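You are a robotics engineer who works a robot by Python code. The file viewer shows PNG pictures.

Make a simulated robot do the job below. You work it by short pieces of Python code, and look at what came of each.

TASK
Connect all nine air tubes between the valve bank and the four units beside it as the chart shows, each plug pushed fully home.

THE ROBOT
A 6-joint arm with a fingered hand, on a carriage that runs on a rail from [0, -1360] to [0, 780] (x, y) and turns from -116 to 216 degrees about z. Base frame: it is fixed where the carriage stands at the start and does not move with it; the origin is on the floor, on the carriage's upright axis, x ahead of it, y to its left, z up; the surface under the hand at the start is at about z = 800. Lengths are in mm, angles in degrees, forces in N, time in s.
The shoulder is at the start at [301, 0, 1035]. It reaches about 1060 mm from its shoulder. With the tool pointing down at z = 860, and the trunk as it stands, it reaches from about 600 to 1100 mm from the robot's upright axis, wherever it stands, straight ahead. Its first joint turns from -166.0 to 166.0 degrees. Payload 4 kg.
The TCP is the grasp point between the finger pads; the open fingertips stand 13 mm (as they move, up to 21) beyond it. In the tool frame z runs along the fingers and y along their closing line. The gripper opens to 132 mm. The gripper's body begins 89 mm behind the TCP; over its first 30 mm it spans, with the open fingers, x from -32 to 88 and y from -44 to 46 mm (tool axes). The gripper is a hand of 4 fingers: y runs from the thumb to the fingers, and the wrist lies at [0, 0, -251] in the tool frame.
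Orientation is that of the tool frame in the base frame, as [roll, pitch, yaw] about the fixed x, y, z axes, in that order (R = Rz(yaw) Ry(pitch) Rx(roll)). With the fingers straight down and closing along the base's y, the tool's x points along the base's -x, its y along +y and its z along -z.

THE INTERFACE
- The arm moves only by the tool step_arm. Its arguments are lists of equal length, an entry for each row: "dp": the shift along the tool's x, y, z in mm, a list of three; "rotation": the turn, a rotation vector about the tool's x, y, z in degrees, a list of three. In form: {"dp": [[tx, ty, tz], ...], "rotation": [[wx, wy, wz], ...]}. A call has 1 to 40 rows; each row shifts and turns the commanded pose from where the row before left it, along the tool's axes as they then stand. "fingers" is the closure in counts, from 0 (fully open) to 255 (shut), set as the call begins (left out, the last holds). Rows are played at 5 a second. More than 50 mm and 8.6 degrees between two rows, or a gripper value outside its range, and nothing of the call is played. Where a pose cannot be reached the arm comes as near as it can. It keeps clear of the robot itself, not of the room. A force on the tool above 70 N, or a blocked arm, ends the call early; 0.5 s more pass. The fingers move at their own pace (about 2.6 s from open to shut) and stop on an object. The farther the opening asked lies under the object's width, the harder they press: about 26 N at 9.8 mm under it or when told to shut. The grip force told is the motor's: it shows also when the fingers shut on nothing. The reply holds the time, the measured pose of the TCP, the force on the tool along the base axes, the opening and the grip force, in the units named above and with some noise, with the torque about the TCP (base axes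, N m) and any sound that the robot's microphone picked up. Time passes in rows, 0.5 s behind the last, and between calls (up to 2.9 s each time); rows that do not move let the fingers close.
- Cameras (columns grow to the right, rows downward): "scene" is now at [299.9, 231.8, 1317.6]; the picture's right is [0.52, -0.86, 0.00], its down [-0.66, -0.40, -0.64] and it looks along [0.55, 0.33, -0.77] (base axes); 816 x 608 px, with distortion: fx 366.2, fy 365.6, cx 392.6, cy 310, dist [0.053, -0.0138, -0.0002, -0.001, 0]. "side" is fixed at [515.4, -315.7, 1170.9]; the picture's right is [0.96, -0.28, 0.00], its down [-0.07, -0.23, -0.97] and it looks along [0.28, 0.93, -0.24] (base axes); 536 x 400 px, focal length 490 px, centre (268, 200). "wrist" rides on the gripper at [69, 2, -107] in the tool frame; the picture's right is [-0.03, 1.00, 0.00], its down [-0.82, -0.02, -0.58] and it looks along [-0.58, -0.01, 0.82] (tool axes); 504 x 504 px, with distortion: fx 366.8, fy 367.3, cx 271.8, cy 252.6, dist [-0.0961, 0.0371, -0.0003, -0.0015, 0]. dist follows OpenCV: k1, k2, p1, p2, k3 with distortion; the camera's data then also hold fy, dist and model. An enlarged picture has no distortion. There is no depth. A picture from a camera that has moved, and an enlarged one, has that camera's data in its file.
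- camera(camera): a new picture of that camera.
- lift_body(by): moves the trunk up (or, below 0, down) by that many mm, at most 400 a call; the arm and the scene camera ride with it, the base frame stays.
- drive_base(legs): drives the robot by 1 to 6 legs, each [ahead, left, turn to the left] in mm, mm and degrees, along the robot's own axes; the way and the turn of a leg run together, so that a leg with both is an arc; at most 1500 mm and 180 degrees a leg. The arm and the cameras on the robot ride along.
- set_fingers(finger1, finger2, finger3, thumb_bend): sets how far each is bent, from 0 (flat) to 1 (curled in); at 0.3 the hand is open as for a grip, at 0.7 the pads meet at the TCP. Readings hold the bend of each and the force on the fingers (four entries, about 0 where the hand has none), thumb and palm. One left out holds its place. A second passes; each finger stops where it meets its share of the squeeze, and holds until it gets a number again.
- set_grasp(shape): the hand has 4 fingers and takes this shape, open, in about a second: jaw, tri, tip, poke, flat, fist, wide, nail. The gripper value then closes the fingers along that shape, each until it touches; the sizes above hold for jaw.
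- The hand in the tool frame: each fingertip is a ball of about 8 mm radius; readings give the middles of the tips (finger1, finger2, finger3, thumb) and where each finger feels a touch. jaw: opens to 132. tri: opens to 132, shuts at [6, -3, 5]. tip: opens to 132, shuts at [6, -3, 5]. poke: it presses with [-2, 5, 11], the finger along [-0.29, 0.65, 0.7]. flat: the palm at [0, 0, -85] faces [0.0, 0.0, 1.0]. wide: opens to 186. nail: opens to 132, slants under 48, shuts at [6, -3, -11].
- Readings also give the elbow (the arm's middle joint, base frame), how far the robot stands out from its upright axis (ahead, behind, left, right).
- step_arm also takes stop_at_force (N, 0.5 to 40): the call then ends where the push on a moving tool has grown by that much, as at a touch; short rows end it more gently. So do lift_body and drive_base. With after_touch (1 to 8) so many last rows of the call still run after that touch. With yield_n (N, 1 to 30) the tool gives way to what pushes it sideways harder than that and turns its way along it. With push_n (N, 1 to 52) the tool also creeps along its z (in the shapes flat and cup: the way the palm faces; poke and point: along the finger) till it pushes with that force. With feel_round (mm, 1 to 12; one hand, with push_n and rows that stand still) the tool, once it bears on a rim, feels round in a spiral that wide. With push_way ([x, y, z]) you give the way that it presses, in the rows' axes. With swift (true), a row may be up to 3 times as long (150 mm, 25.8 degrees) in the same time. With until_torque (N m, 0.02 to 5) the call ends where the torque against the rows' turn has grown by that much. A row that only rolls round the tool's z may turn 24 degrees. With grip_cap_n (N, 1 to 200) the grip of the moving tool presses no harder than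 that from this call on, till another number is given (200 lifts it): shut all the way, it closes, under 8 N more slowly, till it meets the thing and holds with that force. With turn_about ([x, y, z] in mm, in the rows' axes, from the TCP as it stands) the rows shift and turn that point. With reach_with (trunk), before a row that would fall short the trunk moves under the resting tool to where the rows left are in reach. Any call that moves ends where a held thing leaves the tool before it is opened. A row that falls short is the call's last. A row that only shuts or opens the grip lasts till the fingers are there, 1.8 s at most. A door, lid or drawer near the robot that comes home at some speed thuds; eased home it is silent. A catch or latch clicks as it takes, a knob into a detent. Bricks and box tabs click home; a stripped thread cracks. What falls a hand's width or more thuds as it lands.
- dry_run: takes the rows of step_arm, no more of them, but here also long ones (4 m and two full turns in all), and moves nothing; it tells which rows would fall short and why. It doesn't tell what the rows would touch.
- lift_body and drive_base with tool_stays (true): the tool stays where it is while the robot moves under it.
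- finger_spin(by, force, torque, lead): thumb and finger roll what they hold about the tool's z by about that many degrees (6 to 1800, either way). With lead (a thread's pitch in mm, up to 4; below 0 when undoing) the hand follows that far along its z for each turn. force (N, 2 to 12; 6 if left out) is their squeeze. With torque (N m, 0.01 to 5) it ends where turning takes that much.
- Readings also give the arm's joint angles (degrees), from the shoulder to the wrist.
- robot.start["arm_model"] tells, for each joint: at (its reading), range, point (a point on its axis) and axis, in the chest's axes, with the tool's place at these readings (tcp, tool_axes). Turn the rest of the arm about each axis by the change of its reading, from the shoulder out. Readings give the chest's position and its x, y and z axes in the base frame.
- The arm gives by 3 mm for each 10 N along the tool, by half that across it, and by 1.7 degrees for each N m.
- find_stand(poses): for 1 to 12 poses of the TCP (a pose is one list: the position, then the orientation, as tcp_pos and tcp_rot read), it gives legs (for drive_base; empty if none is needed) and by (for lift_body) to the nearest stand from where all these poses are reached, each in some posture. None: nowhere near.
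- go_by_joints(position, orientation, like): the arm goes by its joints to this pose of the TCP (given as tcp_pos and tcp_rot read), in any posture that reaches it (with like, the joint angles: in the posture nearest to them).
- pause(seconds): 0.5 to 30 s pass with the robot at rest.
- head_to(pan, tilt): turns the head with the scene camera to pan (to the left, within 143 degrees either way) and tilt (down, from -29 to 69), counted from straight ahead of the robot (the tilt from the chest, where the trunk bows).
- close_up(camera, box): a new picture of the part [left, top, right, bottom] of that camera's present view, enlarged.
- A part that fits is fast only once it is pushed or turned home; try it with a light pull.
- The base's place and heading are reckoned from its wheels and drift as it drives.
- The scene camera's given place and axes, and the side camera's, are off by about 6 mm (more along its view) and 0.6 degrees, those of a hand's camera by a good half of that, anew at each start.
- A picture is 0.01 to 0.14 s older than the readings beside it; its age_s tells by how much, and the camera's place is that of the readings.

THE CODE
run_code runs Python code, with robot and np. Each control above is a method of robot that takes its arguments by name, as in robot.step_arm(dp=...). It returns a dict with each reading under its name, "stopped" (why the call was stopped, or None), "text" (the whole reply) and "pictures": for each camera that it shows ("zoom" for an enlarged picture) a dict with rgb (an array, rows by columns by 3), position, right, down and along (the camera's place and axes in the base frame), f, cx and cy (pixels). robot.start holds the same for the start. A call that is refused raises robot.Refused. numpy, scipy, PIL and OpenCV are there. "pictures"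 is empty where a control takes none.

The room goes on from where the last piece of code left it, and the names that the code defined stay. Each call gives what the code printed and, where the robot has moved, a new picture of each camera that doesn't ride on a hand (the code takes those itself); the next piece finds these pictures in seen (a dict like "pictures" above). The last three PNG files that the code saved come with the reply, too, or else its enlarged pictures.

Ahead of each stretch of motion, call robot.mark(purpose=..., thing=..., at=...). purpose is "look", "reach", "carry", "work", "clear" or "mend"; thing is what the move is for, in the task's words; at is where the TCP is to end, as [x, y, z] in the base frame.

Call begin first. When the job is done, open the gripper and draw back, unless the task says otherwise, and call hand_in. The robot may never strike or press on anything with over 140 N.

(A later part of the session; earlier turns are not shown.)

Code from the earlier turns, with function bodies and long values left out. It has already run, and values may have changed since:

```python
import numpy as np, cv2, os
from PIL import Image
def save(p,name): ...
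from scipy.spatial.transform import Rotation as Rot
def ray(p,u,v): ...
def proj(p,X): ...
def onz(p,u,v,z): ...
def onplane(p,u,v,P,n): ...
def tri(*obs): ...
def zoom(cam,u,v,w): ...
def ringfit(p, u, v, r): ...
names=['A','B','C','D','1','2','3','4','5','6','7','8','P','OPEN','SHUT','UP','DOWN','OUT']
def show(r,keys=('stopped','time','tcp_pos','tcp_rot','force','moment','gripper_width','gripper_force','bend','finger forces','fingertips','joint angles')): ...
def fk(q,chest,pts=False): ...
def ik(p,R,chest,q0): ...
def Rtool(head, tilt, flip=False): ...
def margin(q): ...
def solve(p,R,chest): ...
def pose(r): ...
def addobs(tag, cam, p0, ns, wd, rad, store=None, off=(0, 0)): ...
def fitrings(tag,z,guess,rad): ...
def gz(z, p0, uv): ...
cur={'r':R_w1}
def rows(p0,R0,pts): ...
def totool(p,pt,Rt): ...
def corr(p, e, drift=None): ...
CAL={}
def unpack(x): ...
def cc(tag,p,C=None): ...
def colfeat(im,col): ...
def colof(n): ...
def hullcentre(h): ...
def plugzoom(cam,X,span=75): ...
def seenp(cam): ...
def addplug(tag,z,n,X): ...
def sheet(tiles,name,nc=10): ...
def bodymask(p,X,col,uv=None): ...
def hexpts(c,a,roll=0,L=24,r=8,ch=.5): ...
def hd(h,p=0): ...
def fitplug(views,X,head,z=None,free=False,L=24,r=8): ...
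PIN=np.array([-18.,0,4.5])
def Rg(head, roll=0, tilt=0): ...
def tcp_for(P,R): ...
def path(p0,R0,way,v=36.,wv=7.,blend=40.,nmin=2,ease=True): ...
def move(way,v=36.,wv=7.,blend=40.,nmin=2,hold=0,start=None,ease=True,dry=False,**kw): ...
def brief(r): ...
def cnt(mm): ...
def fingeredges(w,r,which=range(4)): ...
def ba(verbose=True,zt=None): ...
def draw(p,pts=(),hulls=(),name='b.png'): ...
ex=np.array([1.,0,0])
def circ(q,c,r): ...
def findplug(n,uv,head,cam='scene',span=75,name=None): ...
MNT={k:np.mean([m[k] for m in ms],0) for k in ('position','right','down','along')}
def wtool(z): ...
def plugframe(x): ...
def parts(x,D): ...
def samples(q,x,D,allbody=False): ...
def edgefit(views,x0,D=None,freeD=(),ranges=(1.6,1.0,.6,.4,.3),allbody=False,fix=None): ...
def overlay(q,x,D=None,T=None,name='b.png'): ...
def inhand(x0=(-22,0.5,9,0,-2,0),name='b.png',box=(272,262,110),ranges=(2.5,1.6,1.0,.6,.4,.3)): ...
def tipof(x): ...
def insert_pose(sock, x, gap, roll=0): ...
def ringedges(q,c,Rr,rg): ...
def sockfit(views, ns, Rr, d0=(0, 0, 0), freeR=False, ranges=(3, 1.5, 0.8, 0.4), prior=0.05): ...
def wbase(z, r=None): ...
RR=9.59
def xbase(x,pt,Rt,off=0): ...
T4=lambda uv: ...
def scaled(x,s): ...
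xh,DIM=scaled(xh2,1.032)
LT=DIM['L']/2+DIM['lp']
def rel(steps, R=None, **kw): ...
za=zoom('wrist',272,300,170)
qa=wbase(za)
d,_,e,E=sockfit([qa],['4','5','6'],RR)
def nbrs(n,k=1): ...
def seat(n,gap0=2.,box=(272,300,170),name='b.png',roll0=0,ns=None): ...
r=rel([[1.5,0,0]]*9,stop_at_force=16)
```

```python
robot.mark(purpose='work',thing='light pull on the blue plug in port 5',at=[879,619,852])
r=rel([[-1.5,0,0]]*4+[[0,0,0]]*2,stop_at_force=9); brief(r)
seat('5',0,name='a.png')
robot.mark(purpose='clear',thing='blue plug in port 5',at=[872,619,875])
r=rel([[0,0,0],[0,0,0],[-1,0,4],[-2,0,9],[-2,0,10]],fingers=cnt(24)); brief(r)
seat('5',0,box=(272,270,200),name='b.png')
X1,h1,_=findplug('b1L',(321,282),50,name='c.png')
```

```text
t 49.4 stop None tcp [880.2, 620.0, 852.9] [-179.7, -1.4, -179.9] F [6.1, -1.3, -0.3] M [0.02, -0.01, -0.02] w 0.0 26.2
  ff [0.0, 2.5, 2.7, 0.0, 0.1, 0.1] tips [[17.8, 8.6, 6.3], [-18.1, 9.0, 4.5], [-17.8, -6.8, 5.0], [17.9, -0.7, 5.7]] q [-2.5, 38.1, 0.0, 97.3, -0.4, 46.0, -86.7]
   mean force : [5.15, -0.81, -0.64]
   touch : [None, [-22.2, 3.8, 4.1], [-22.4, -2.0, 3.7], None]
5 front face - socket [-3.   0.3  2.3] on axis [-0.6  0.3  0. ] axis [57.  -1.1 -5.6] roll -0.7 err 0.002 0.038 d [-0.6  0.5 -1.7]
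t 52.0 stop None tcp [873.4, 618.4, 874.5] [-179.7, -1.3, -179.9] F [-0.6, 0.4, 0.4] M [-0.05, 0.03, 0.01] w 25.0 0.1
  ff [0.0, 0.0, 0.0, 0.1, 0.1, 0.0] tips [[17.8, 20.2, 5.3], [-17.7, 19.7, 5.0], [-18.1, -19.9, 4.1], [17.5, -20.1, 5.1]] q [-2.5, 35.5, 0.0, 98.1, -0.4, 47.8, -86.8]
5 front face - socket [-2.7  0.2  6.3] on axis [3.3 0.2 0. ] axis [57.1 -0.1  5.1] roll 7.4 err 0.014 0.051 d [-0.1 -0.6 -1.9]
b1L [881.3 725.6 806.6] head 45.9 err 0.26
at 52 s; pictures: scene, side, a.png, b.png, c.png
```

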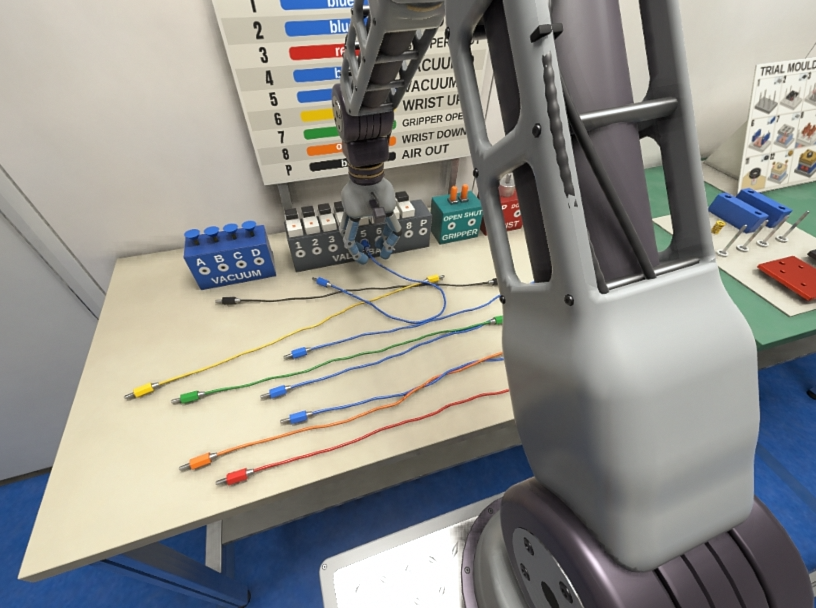

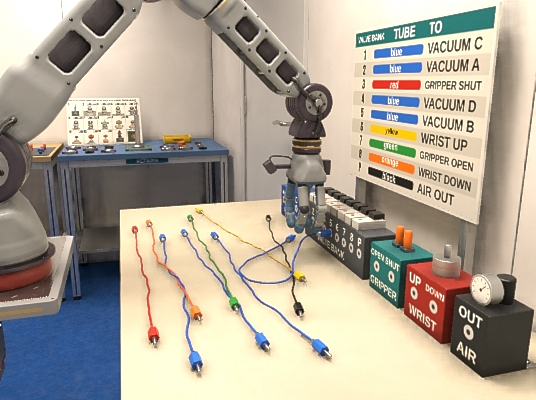

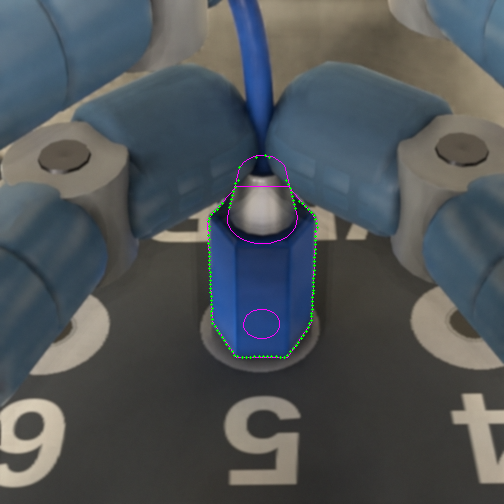

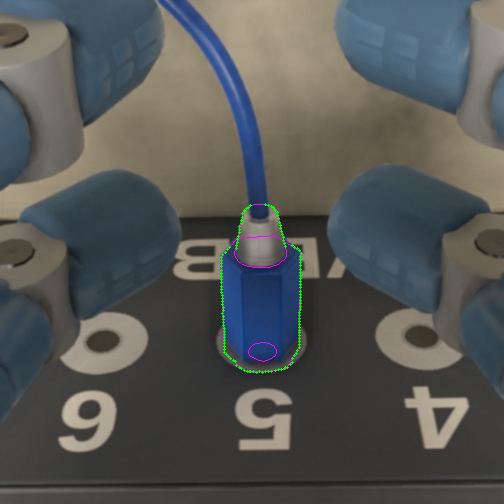

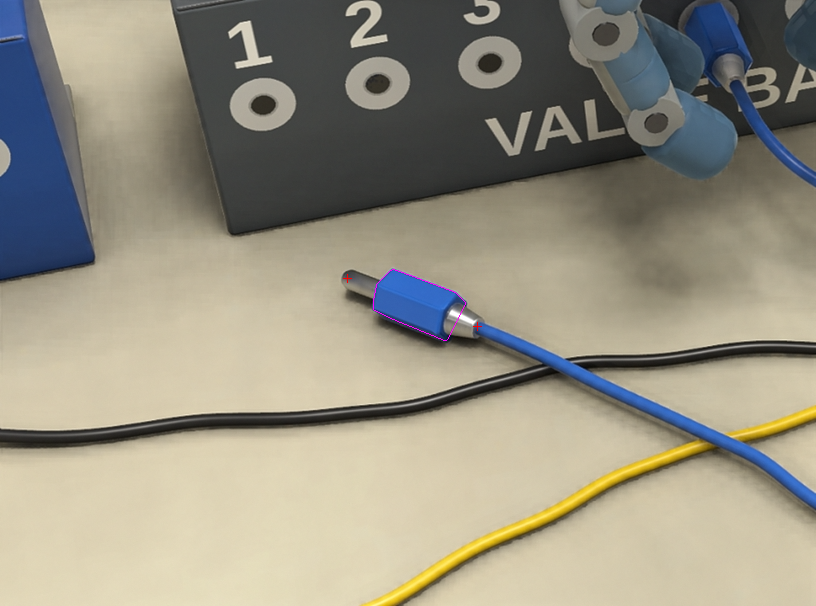

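```python
MNT['position']=MNT['position']+[1.5,-1.5,-1.8]
for n in names: CAL['sock'][n]=CAL['sock'][n]+[-2.2,-1.2,.3]
SOFF=np.array([-1.5,-1.5,.7]); ZP=807.3
def cc(tag,p,C=None):
    C=C or CAL
    if tag=='wrist': return corr(p,C['wrist'])
    q=corr(p,C['scene']) if tag in('scene','scene1') else corr(p,C['side'],C['drift'])
    q['position']=q['position']+(SOFF if tag!='side' else [-2.2,-1.2,.3]); return q
CAL['zp']=ZP
def wzoom(Xb,span=60):
    w=wbase(seenp('wrist')); u,v=proj(w,Xb); wd=max(84,span*w['f']/np.linalg.norm(Xb-w['position']))
    return zoom('wrist',u,v,wd)
def grasp_pose(X,h,tilt=-3,up=0.,back=4.5,roll=0):
    R=Rg(h,roll,tilt); G=np.array(X,float)-back*hd(h); G[2]=810.3+up
    return tcp_for(G,R),R
def locate(n,X,h,name='b.png'):
    # plug on the table, from the wrist camera
    pt,Rt=pose(cur['r']); z=wzoom(X,75); qb=wbase(z); hl=bodymask(qb,X,colof(n))
    x,e=fitplug([(qb,hl)],X,h,z=X[2],L=23.2,r=7.85); X1=np.r_[x[:2],X[2]]; best=None
    for hh in ([x[2]] if abs(x[2]-h)<3 else [x[2],h]):
        c=Rt.T@(X1-pt); a=Rt.T@hd(hh); q=wtool(z)
        y,D,e2,T=edgefit([q],np.r_[c,-np.degrees(np.arcsin(a[1])),np.degrees(np.arcsin(a[2])),0],allbody=True,ranges=(1.6,1.,.6,.4,.3))
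        if best is None or e2<best[2]: best=(y,D,e2,T)
    y,D,e2,T=best; overlay(q,y,D,T[0],name); c,a,s,u=plugframe(y); C=Rt@c+pt; A=Rt@a
    o=qb['position']; Cp=o+(C-o)*(ZP-o[2])/(C[2]-o[2]); hh=np.degrees(np.arctan2(A[1],A[0]))
    print(n,'hull',X1,round(x[2],1),'| edges',C,'on table',Cp,'head',round(hh,1),'pitch',round(np.degrees(np.arcsin(A[2])),1),'roll',round(y[5],1),'err',round(e2,3))
    return (C+Cp)/2,hh
def go_hover(n,X,h,via=(),tilt=-3,op=26,up=32,v=34,thing=None,roll=0):
    p,R=grasp_pose(X,h,tilt,up,roll=roll)
    robot.mark(purpose='reach',thing=thing or n,at=(p-[0,0,up]).tolist())
    r=move(list(via)+[(p,R)],v=v,blend=28,fingers=cnt(op),hold=1); brief(r)
    return locate(n,X,h)
X1,h1,_=findplug('b1L',X1,h1)
p0,R0=pose(cur['r']); ph,Rh=grasp_pose(X1,h1,-5,32)
X1,h1=go_hover('b1L',X1,h1,via=[(p0+[-3,10,16],Rg(5,0,-2)),(ph+[0,-12,36],Rg(h1-6,0,-5))],tilt=-5,v=22,thing='left plug of the first blue tube')
save(seenp('wrist'),'a.png')
```

```text
b1L [879.8 724.1 807.3] head 45.4 err 0.26
t 54.7 stop None tcp [864.3, 709.4, 850.3] [179.8, -5.1, -134.3] F [0.2, -1.3, -0.3] M [0.01, 0.02, 0.03] w 26.6 0.0
  ff [0.0, 0.0, 0.0, 0.0, 0.0, 0.0] tips [[18.0, 21.1, 4.4], [-18.4, 21.8, 4.9], [-17.9, -21.1, 4.7], [18.3, -21.0, 5.9]] q [-12.6, 39.5, 0.0, 95.4, -3.5, 49.6, -120.3]
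b1L hull [879.8 723.8 807.3] 44.7 | edges [879.5 723.7 807.6] on table [879.6 723.8 807.3] head 45.1 pitch -1.1 roll -1.8 err 0.061
at 55 s; pictures: scene, side, b.png, a.png
```

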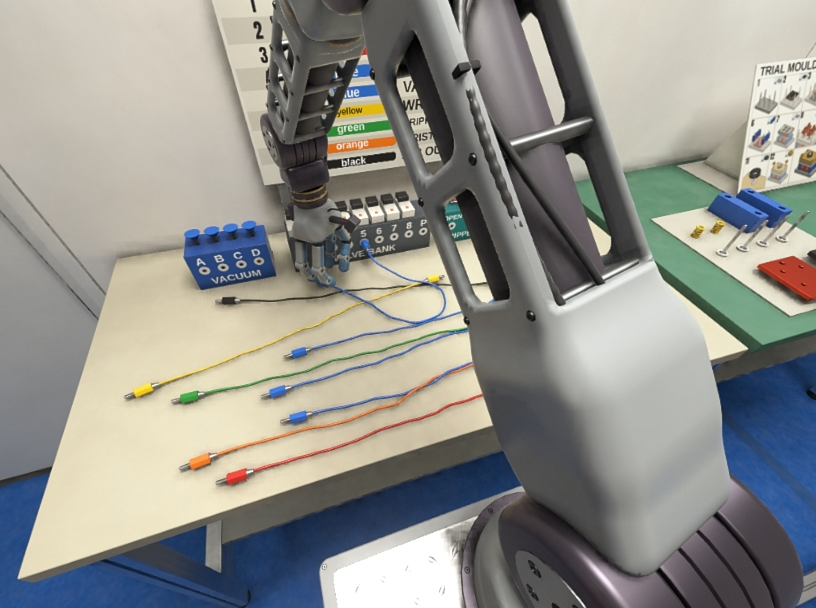

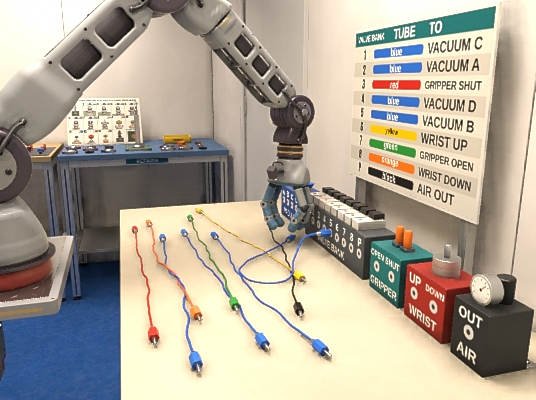

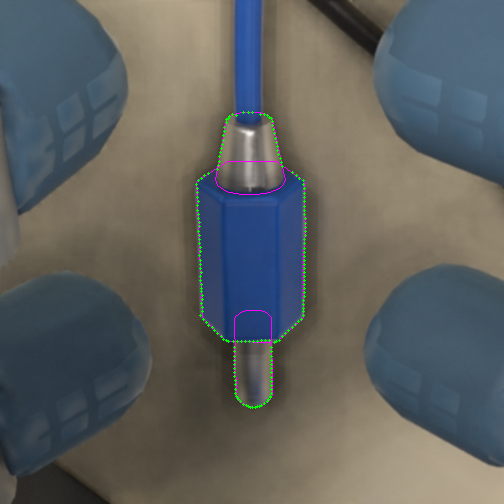

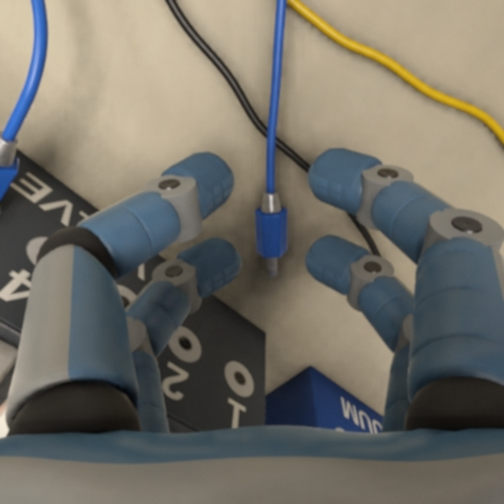

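```python
def descend(X,h,tilt=-3,roll=0,back=4.5):
    p0,R0=pose(cur['r']); p,R=grasp_pose(X,h,tilt,5,back=back,roll=roll)
    pts=path(p0,R0,[(p0*.25+p*.75+[0,0,0],R),(p,R)],v=5,blend=2,ease=False)+[(p-[0,0,1.8*k],R) for k in range(1,7)]
    dp,ro=rows(p0,R0,pts); r=robot.step_arm(dp=dp,rotation=ro,stop_at_force=2.5); cur['r']=r
    pt,Rt=pose(r); print('down:',r['tcp_pos'],'pinch z',round((Rt@PIN+pt)[2],1),'F',r['force'],'touch',r.get('touch'),'stop',(r['stopped'] or '')[:18]); return r
def pinch():
    r=robot.step_arm(dp=[[0,0,0]]*4,rotation=[[0,0,0]]*4,fingers=255); cur['r']=r
    print('shut:',r['tcp_pos'],'F',r['force'],'ff',r['finger forces'][:4],'g',r['gripper_force'],'tips',r['fingertips'][1:3],'touch',r.get('touch')); return r
def lift(dz=25,side=(0,0,0),x0=(-22.7,0,11,0,-3,0)):
    r=rel([np.array([0,0,f*dz])+np.array(side)*g for f,g in ((.16,0),(.28,.1),(.32,.4),(.24,.5))])
    print('lift:',r['tcp_pos'],'F',r['force'],'ff',r['finger forces'][:4],'tips',r['fingertips'][1:3],'touch',r.get('touch'),r['stopped'],r.get('heard'))
    return inhand(x0)
descend(X1,h1,-5); pinch(); save(zoom('wrist',272,250,140),'a.png')
```

```text
down: [862.5, 708.5, 816.3] pinch z 810.2 F [0.0, 0.2, 0.4] touch [None, None, [-23.2, -20.4, 13.4], None] stop stopped in row 11:
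shut: [864.0, 708.9, 817.5] F [-0.8, 0.1, 4.0] ff [0.0, 6.0, 4.9, 0.0] g 4.6 tips [[-18.8, 12.7, 4.6], [-17.7, -10.3, 4.4]] touch [None, [-19.4, 6.9, 8.3], [-19.8, -5.6, 7.9], None]
at 60 s; pictures: scene, side, a.png
```

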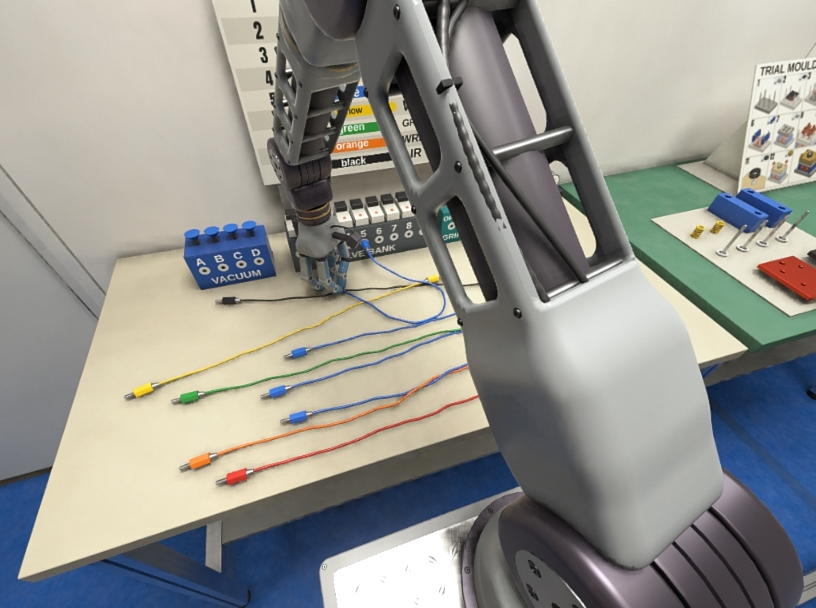

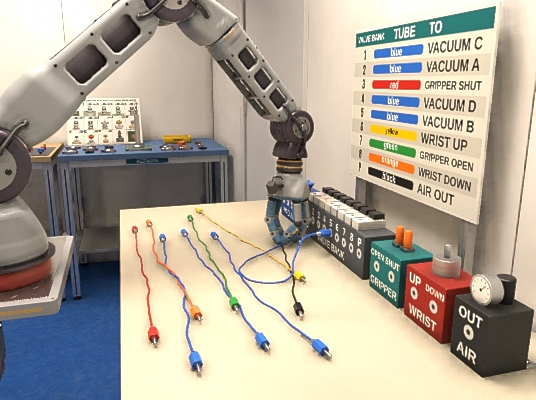

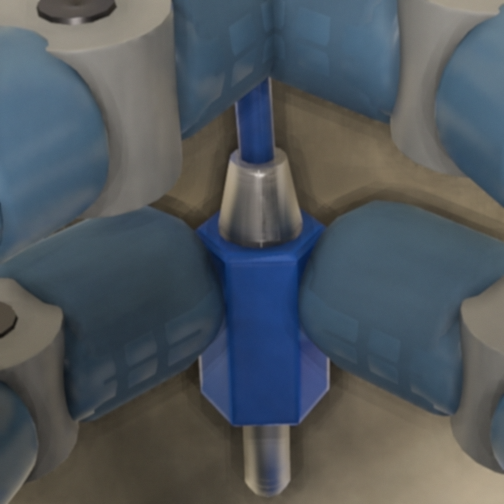

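```python
robot.mark(purpose='carry',thing='left plug of the first blue tube to VACUUM B',at=[872,906,858])
xh=lift(30,(-6,0,0),(-22.7,0,11,0,-5,0))
```

```text
lift: [857.7, 708.8, 844.9] F [0.7, 0.7, 0.6] ff [0.0, 0.2, 0.1, 0.0] tips [[-18.3, 6.7, 1.9], [-17.8, -5.8, 3.5]] touch None None None
in hand [-32.3  -0.2  24.5   1.6 -30.1  12.9] tip [-55.8  -1.   10.9] err 0.105 n 43
at 61 s; pictures: scene, side, b.png
```

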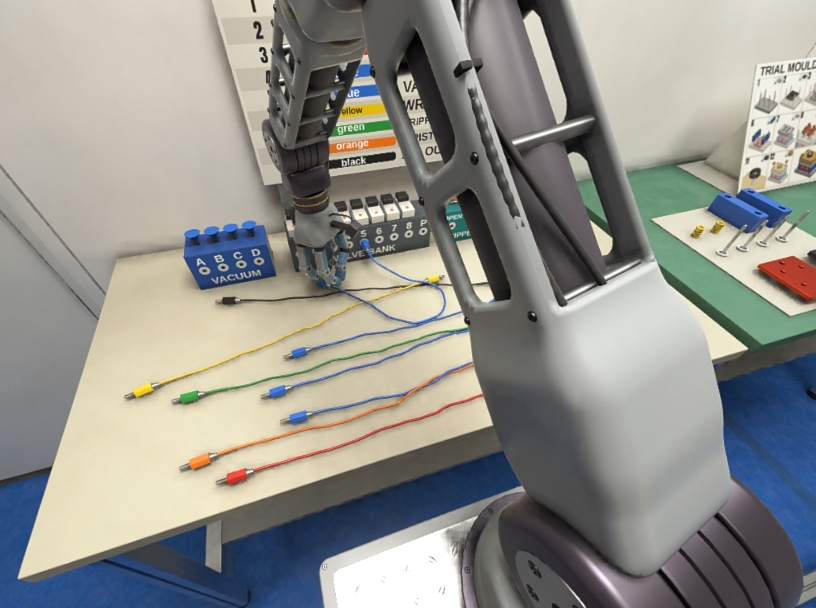

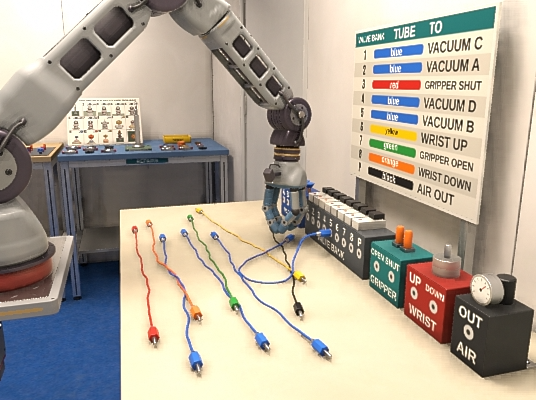

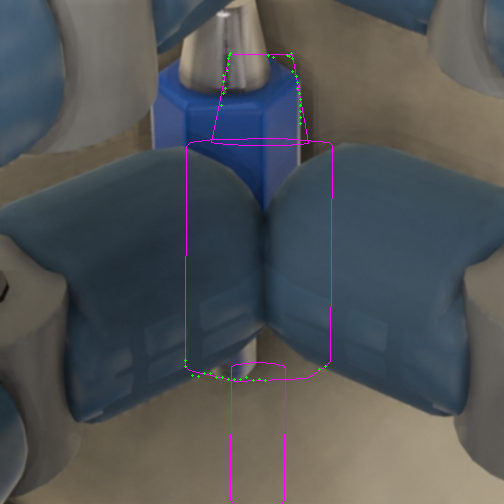

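```python
p0,R0=pose(cur['r'])
robot.mark(purpose='mend',thing='left plug of the first blue tube, new grip with the nails',at=[835,715,895])
r=move([(np.array([838,714,892.]),Rg(45,0,-3))],v=16,fingers=cnt(30)); 
r=robot.set_grasp(shape='nail'); cur['r']=r; brief(r)
X1,h1,_=findplug('b1L',X1,h1,name='c.png')
```

```text
t 63.6 stop None tcp [837.7, 714.4, 892.6] [-180.0, -3.2, -135.2] F [0.4, 0.0, 0.5] M [-0.01, 0.01, -0.01] w 124.2 0.0
  ff [0.0, 0.0, 0.0, 0.0, 0.0, 0.0] tips [[18.2, 73.2, 5.7], [-17.7, 73.4, 6.1], [-17.7, -72.6, 4.9], [18.5, -72.2, 6.2]] q [-13.3, 32.4, 0.0, 100.8, -2.3, 49.5, -119.3]
b1L [878.4 725.4 807.3] head 45.1 err 0.33
at 64 s; pictures: scene, side, c.png
```

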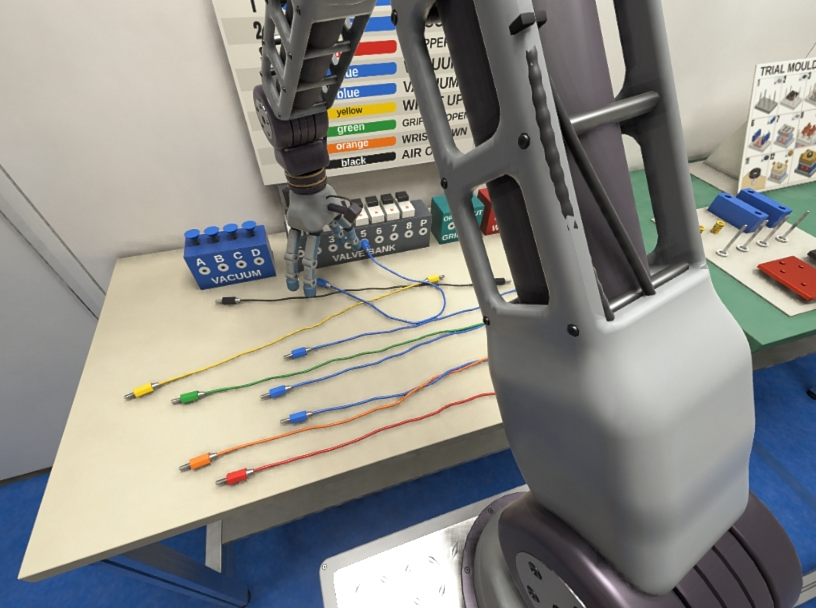

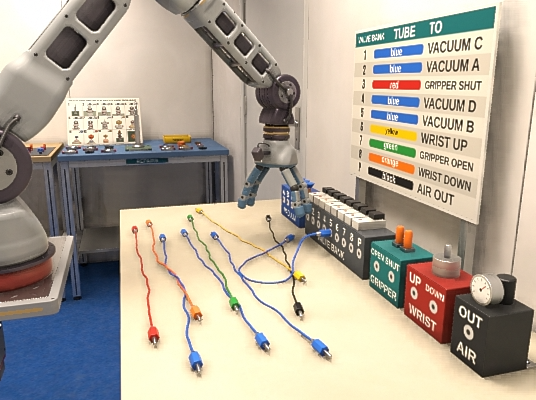

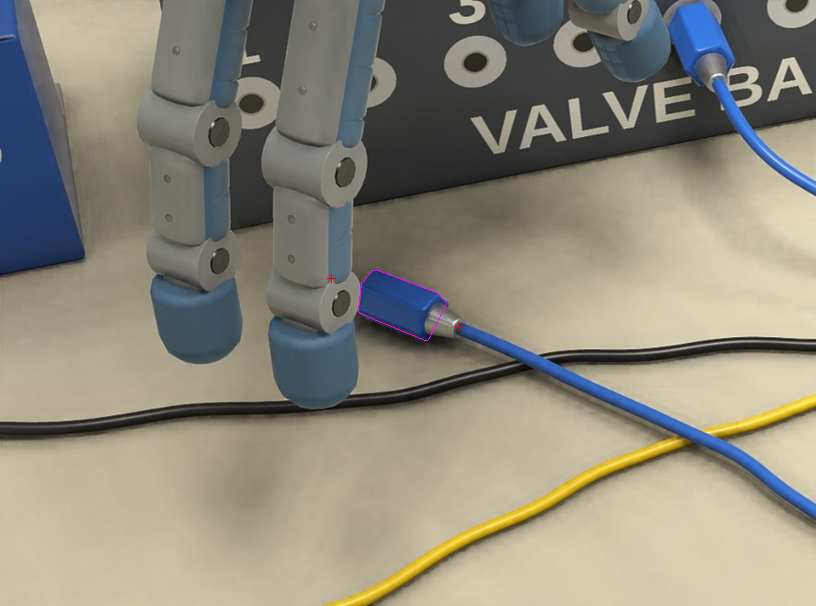

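```python
ph,Rh=grasp_pose(X1,h1,-2,42)
robot.mark(purpose='reach',thing='left plug of the first blue tube',at=(ph-[0,0,55]).tolist())
p0,R0=pose(cur['r'])
r=move([(p0*.7+ph*.3+[0,0,8],Rh),(ph,Rh)],v=4,blend=8,fingers=cnt(26),hold=1); brief(r); print(r['bend'])
w=seenp('wrist'); save(w,'a.png'); X1,h1=locate('b1L',X1,h1)
pt,Rt=pose(r); save(plugzoom('side',pt+[0,0,20],150),'c.png')
```

```text
t 66.8 stop None tcp [862.9, 708.9, 858.4] [-180.0, -1.8, -134.8] F [1.2, 0.1, -0.2] M [0.01, -0.01, -0.04] w 25.9 0.0
  ff [0.1, 0.0, 0.1, 0.2, 0.0, 0.1] tips [[17.8, 21.3, -11.0], [-17.9, 20.9, -10.8], [-18.5, -20.4, -10.8], [17.5, -20.9, -10.2]] q [-11.8, 37.2, 0.0, 98.0, -1.4, 46.3, -121.9]
[0.67, 0.67, 0.67, 0.52]
b1L hull [878.2 725.2 807.3] 44.4 | edges [877.6 724.7 808.4] on table [878.  725.2 807.3] head 44.5 pitch -2.9 roll -1.6 err 0.068
at 67 s; pictures: scene, side, a.png, b.png, c.png
```

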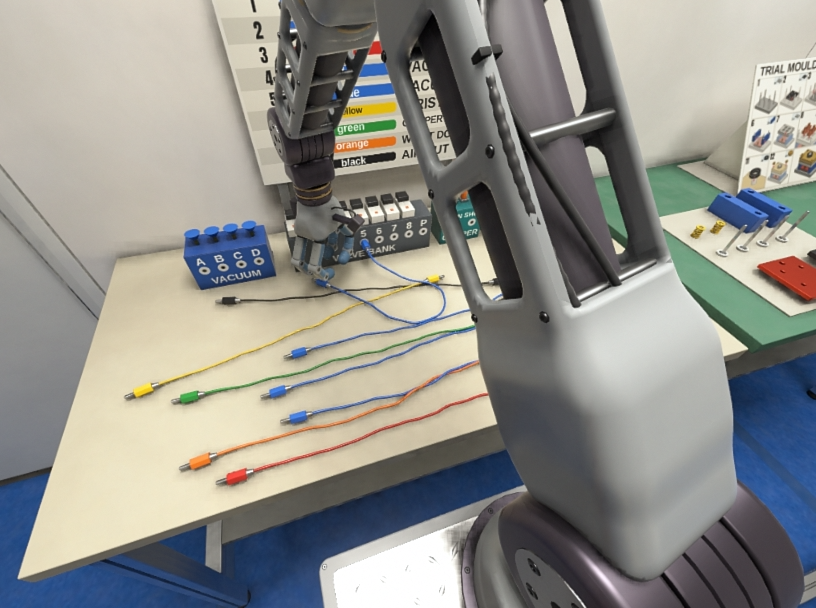

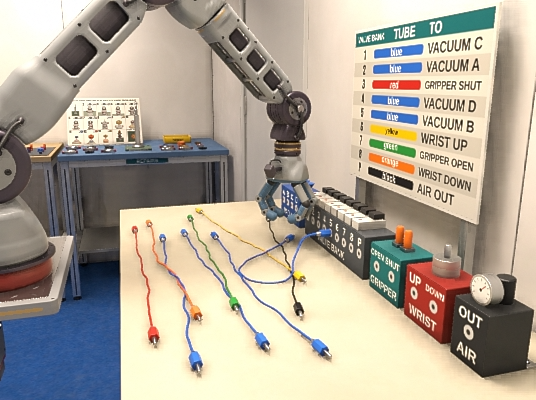

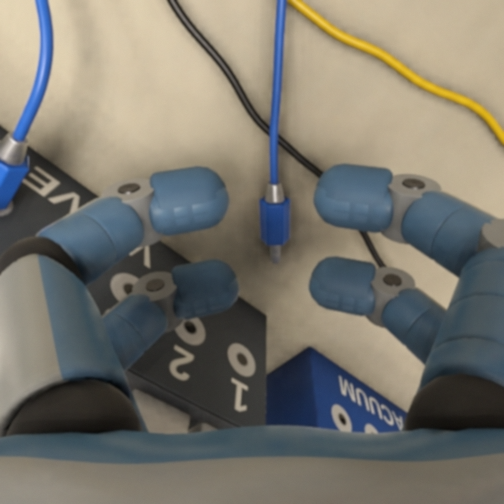

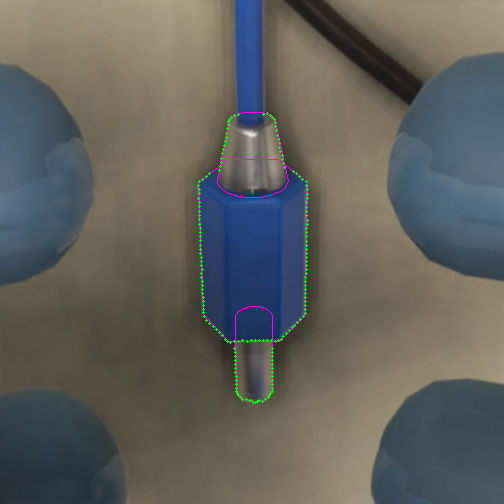

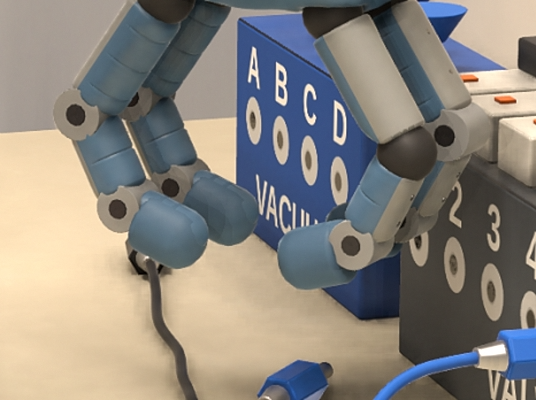

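```python
q=wtool(w)
for n,uv,x in [('f1 dip',(414,183),29),('th dip',(129,189),29),('f2 dip',(393,280),-7),('f3 dip',(155,285),-7)]: print(n,onplane(q,*uv,[x,0,0],ex))
zs_=plugzoom('side',pt+[0,0,20],150); qs=totool(cc('side',zs_),pt,Rt)
for n,uv,x in [('f1 pip',(76,114),29),('f1 dip',(118,209),29),('th dip',(350,246),29),('f3 pip',(444,136),-7)]: print(n,onplane(qs,*uv,[x,0,0],ex))
PIN=np.array([-18.,0,-10.7])
p,R=grasp_pose(X1,h1,-2,0); print(p,'knuckle',p+R@[-29,-65,-45],p+R@[29,-65,-45])
```

```text
f1 dip [ 29.   41.3 -19. ]
th dip [ 29.  -41.1 -18.9]
f2 dip [ -7.   41.1 -19.4]
f3 dip [ -7.  -40.8 -19.7]
f1 pip [ 29.   57.2 -47.6]
f1 dip [ 29.   40.9 -17.5]
th dip [ 29.  -43.2 -16.2]
f3 pip [ -7.  -58.9 -47.2]
[861.5 708.9 800.2] knuckle [928.9 684.  844.2] [887.6 643.4 846.2]
at 67 s; pictures: 232_zoom.png
```

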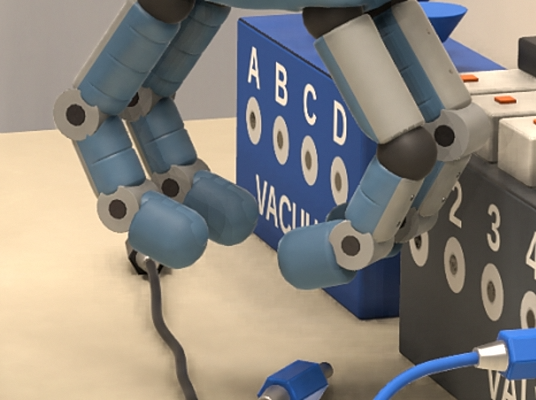

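```python
qb=wbase(w); print('black crossing in tool frame',[ (grasp_pose(X1,h1,-6,0)[1].T@(onz(qb,*uv,803)-grasp_pose(X1,h1,-6,0)[0])) for uv in ((272,137),(315,175),(375,255))])
def descend(X,h,tilt=-3,roll=0,back=4.5,**kw):
    p0,R0=pose(cur['r']); p,R=grasp_pose(X,h,tilt,5,back=back,roll=roll)
    pts=path(p0,R0,[(np.r_[p[:2],p0[2]*.5+p[2]*.5],R),(p,R)],v=5,blend=4,ease=False)+[(p-[0,0,1.8*k],R) for k in range(1,7)]
    dp,ro=rows(p0,R0,pts); r=robot.step_arm(dp=dp,rotation=ro,stop_at_force=2.5,**kw); cur['r']=r
    pt,Rt=pose(r); print('down:',r['tcp_pos'],'pinch z',round((Rt@PIN+pt)[2],1),'F',r['force'],'touch',r.get('touch'),'stop',(r['stopped'] or '')[:18]); return r
r=descend(X1,h1,-6,fingers=cnt(21.5)); brief(r)
save(seenp('wrist'),'a.png'); pt,Rt=pose(r); save(plugzoom('side',pt+[0,0,20],150),'c.png')
```

```text
black crossing in tool frame [array([18.4, -1. ,  0.5]), array([-0.8, 20.2, -1.6]), array([-49.4,  57.4,  -6.7])]
down: [862.1, 709.2, 799.4] pinch z 808.2 F [-0.2, 0.1, 0.5] touch [None, None, [-22.8, -13.8, -2.8], None] stop stopped in row 17:
t 70.7 stop stopped in row 17: the force on the tool changed by as much as was asked; the commanded pose now lies on the row's line, as far along as the tool got tcp [862.1, 709.2, 799.4] [-179.6, -5.8, -135.3] F [-0.2, 0.1, 0.5] M [0.03, 0.0, 0.0] w 21.6 0.1
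  ff [0.1, 0.2, 0.4, 0.0, 0.0, 0.1] tips [[18.1, 18.0, -10.6], [-17.9, 18.6, -10.7], [-17.8, -18.0, -10.7], [19.4, -19.6, -9.8]] q [-12.8, 43.8, 0.0, 96.4, -4.7, 44.6, -117.8]
   touch : [None, None, [-22.8, -13.8, -2.8], None]
   stopped in row 17 : the force on the tool changed by as much as was asked; the commanded pose now lies on the row's line, as far along as the tool got
at 71 s; pictures: scene, side, a.png, c.png
```

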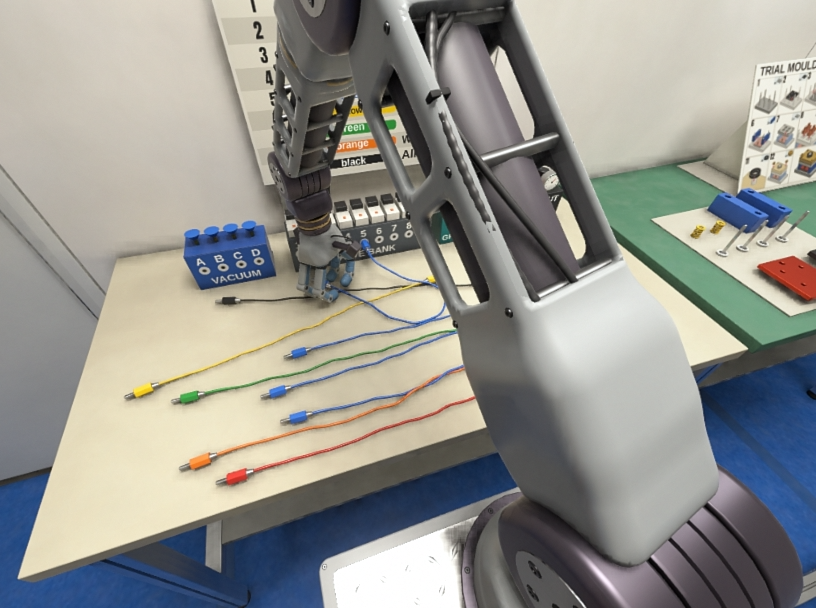

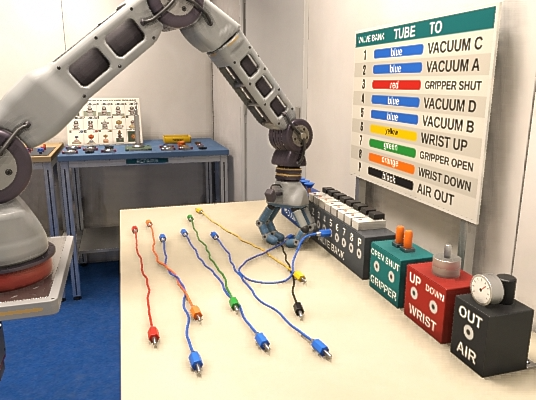

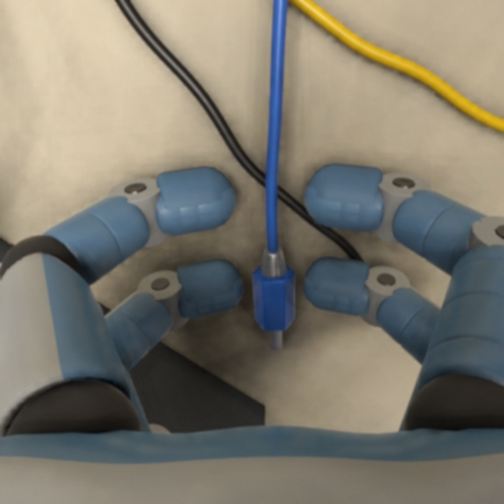

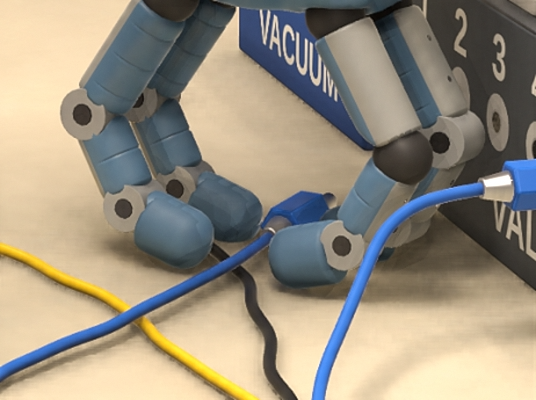

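```python
r=pinch(); print(r['bend'],r['fingertips'],r['gripper_width'])
save(zoom('wrist',272,265,170),'a.png'); pt,Rt=pose(r); save(plugzoom('side',pt+[0,0,20],150),'c.png')
```

```text
shut: [861.2, 708.5, 799.8] F [0.0, 0.4, 3.2] ff [0.1, 20.4, 20.3, 0.1] g 25.1 tips [[-17.7, 12.1, -11.6], [-18.1, -11.4, -11.1]] touch [None, [-16.9, 7.1, -7.8], [-16.5, -7.2, -7.4], None]
[0.75, 0.73, 0.73, 0.62] [[18.4, 4.6, -9.7], [-17.7, 12.1, -11.6], [-18.1, -11.4, -11.1], [18.7, -6.9, -10.3]] 1.0
at 73 s; pictures: scene, side, a.png, c.png
```

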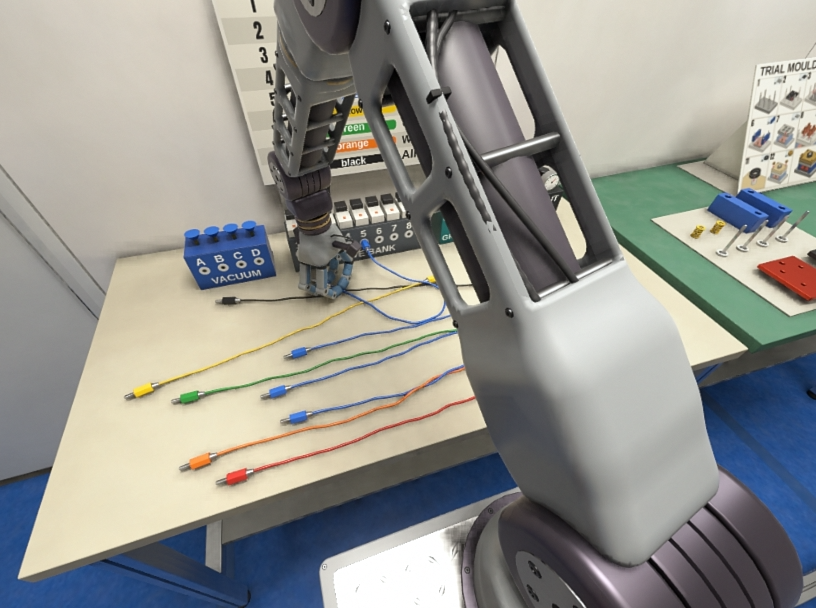

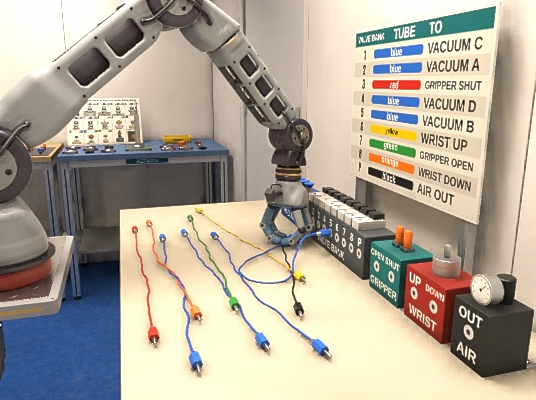

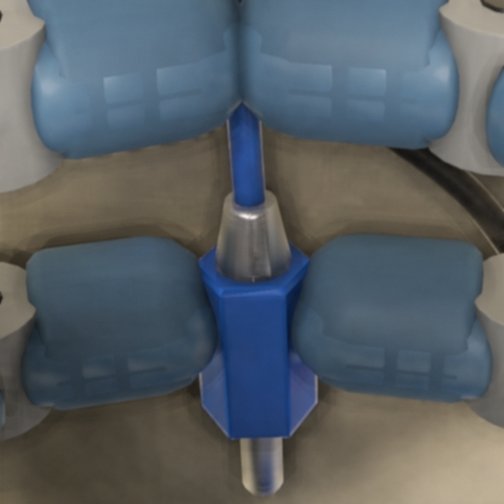

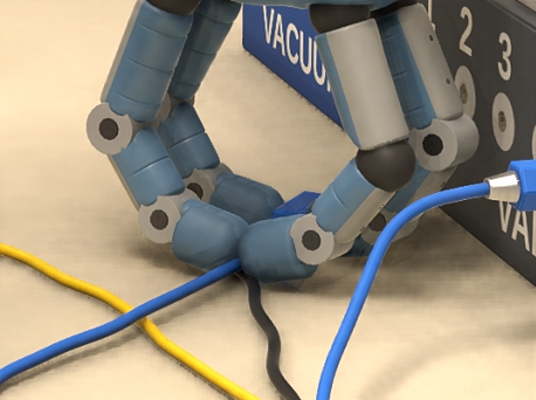

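```python
def inhand(x0,name='b.png',box=(272,284,120),ranges=(2.5,1.6,1.0,.6,.4,.3)):
    z=zoom('wrist',*box); q=wtool(z); x,D,e,T=edgefit([q],x0,ranges=ranges); overlay(q,x,D,T[0],name)
    c,a,s,u=plugframe(x); tip=c+a*LT
    print('in hand',np.round(x,1),'tip',tip,'err',round(e,3),'n',len(T[0][1])); return x
robot.mark(purpose='carry',thing='left plug of the first blue tube to VACUUM B',at=[872,906,840])
xh=lift(32,(-8,0,0),(-22,0,-9.5,0,-6,0))
pt,Rt=pose(cur['r']); zs_=plugzoom('side',pt+[0,0,20],150); save(zs_,'c.png'); w=seenp('wrist'); save(w,'a.png')
```

```text
lift: [852.1, 709.7, 831.7] F [-0.8, 0.7, 0.3] ff [0.0, 21.9, 21.8, 0.0] tips [[-17.7, 12.1, -11.6], [-17.7, -12.6, -10.8]] touch [None, [-18.3, 6.6, -7.7], [-16.2, -6.5, -7.2], None] None None
in hand [-22.2  -0.3  -7.5  -0.5  -2.    0.6] tip [-49.5  -0.   -8.4] err 0.03 n 98
at 74 s; pictures: scene, side, b.png, c.png, a.png
```

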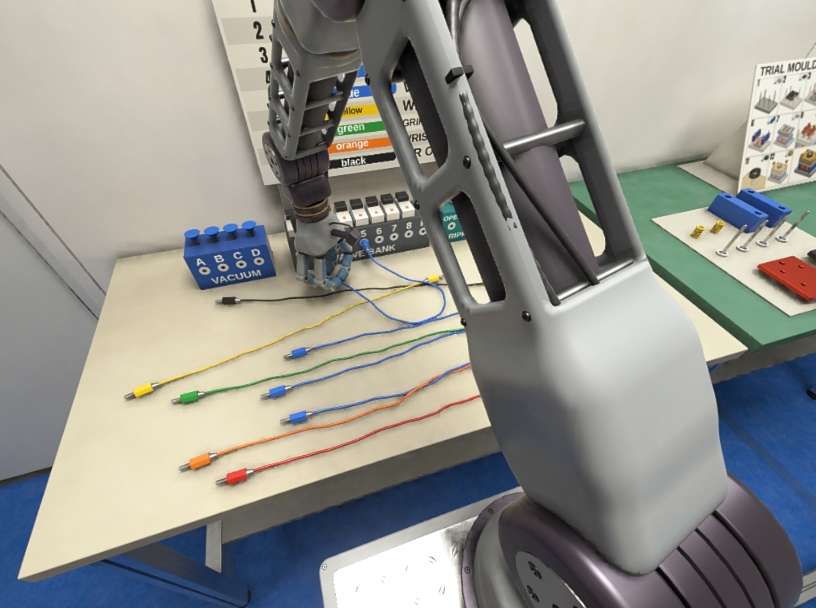

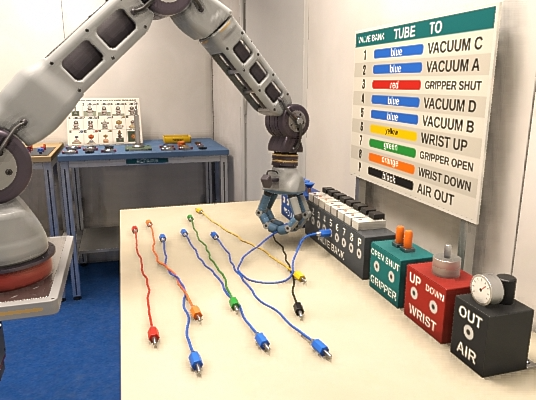

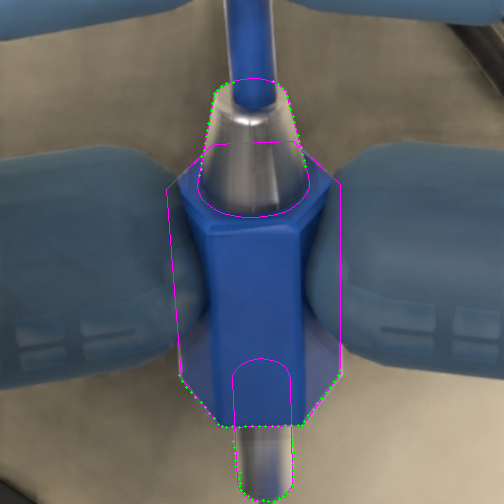

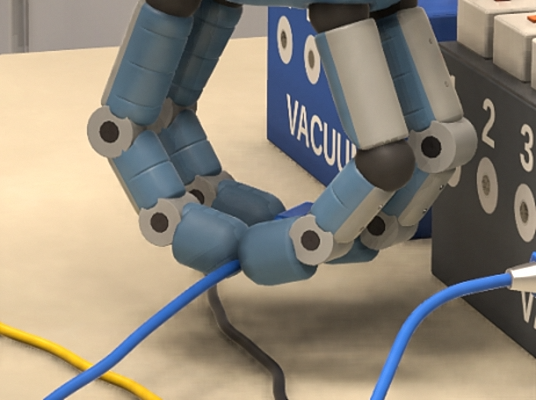

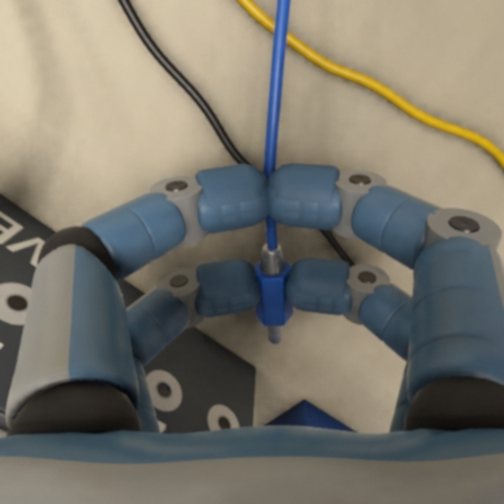

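```python
def insert_pose(sock,x,gap,roll=0):
    tip,a=tipof(x); R=Rg(0,roll,-2); ab=R@a; v=np.cross(ab,[1,0,0])
    R=Rot.from_rotvec(v/max(np.linalg.norm(v),1e-9)*np.arcsin(np.linalg.norm(v))).as_matrix()@R
    return np.array(sock)-[gap,0,0]-R@tip,R
def aim_sock(n,x,ns=None,name='a.png',refit=True):
    if refit: x=inhand(x,ranges=(.8,.5,.3))
    pt,Rt=pose(cur['r']); z=zoom('wrist',274,352,180); qa=wbase(z)
    d,_,e,E=sockfit([qa],ns or nbrs(n),RR); tip,a=tipof(x); err=CAL['sock'][n]+d-(Rt@tip+pt)
    im=draw(z,pts=[proj(qa,CAL['sock'][n]+d),proj(qa,Rt@tip+pt)],name=None)
    for k in E:
        for u,v in k[2]: cv2.circle(im,(int(round(u)),int(round(v))),1,(0,255,0),-1)
    if name: Image.fromarray(im).save(name)
    print(n,'d',d,'err',round(e,3),[(k[1],len(k[2])) for k in E],'socket-tip',err,'axis',Rt@a*57.3); return x,err
pi,Ri=insert_pose(CAL['sock']['B'],xh,12); print(pi)
robot.mark(purpose='carry',thing='left plug of the first blue tube to VACUUM B',at=pi.tolist())
way=[(np.array([835,775,895.]),Rg(38,0,-4)),(np.array([838,900,900.]),Rg(12,0,-2)),(pi+[-12,4,10],Ri),(pi,Ri)]
r=move(way,v=24,wv=6,blend=25,hold=1); brief(r)
xh,err=aim_sock('B',xh)
save(plugzoom('side',CAL['sock']['B']-[15,0,0],150),'c.png')
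```

```text
[872.5 906.6 840.5]
t 77.6 stop None tcp [875.6, 905.6, 840.4] [179.6, -2.3, 179.1] F [0.0, -0.2, -1.1] M [0.02, 0.03, -0.03] w 0.3 25.8
  ff [0.1, 22.5, 22.4, 0.0, 0.0, 0.0] tips [[18.4, 4.6, -9.7], [-17.7, 12.1, -11.6], [-17.7, -12.6, -10.8], [18.7, -6.9, -10.3]] q [-27.7, 47.9, 0.0, 79.8, 1.8, 54.0, -61.9]
   touch : [None, [-17.8, 6.9, -7.4], [-16.0, -6.7, -6.9], None]
in hand [-21.8  -0.3  -8.   -0.2  -1.    0. ] tip [-49.1  -0.2  -8.5] err 0.033 n 99
B d [-0.  -0.1  0.6] err 0.039 [('A', 46), ('B', 67), ('C', 63)] socket-tip [9.2 1.6 0.9] axis [57.3 -0.7 -1.3]
at 78 s; pictures: scene, side, b.png, a.png, c.png
```

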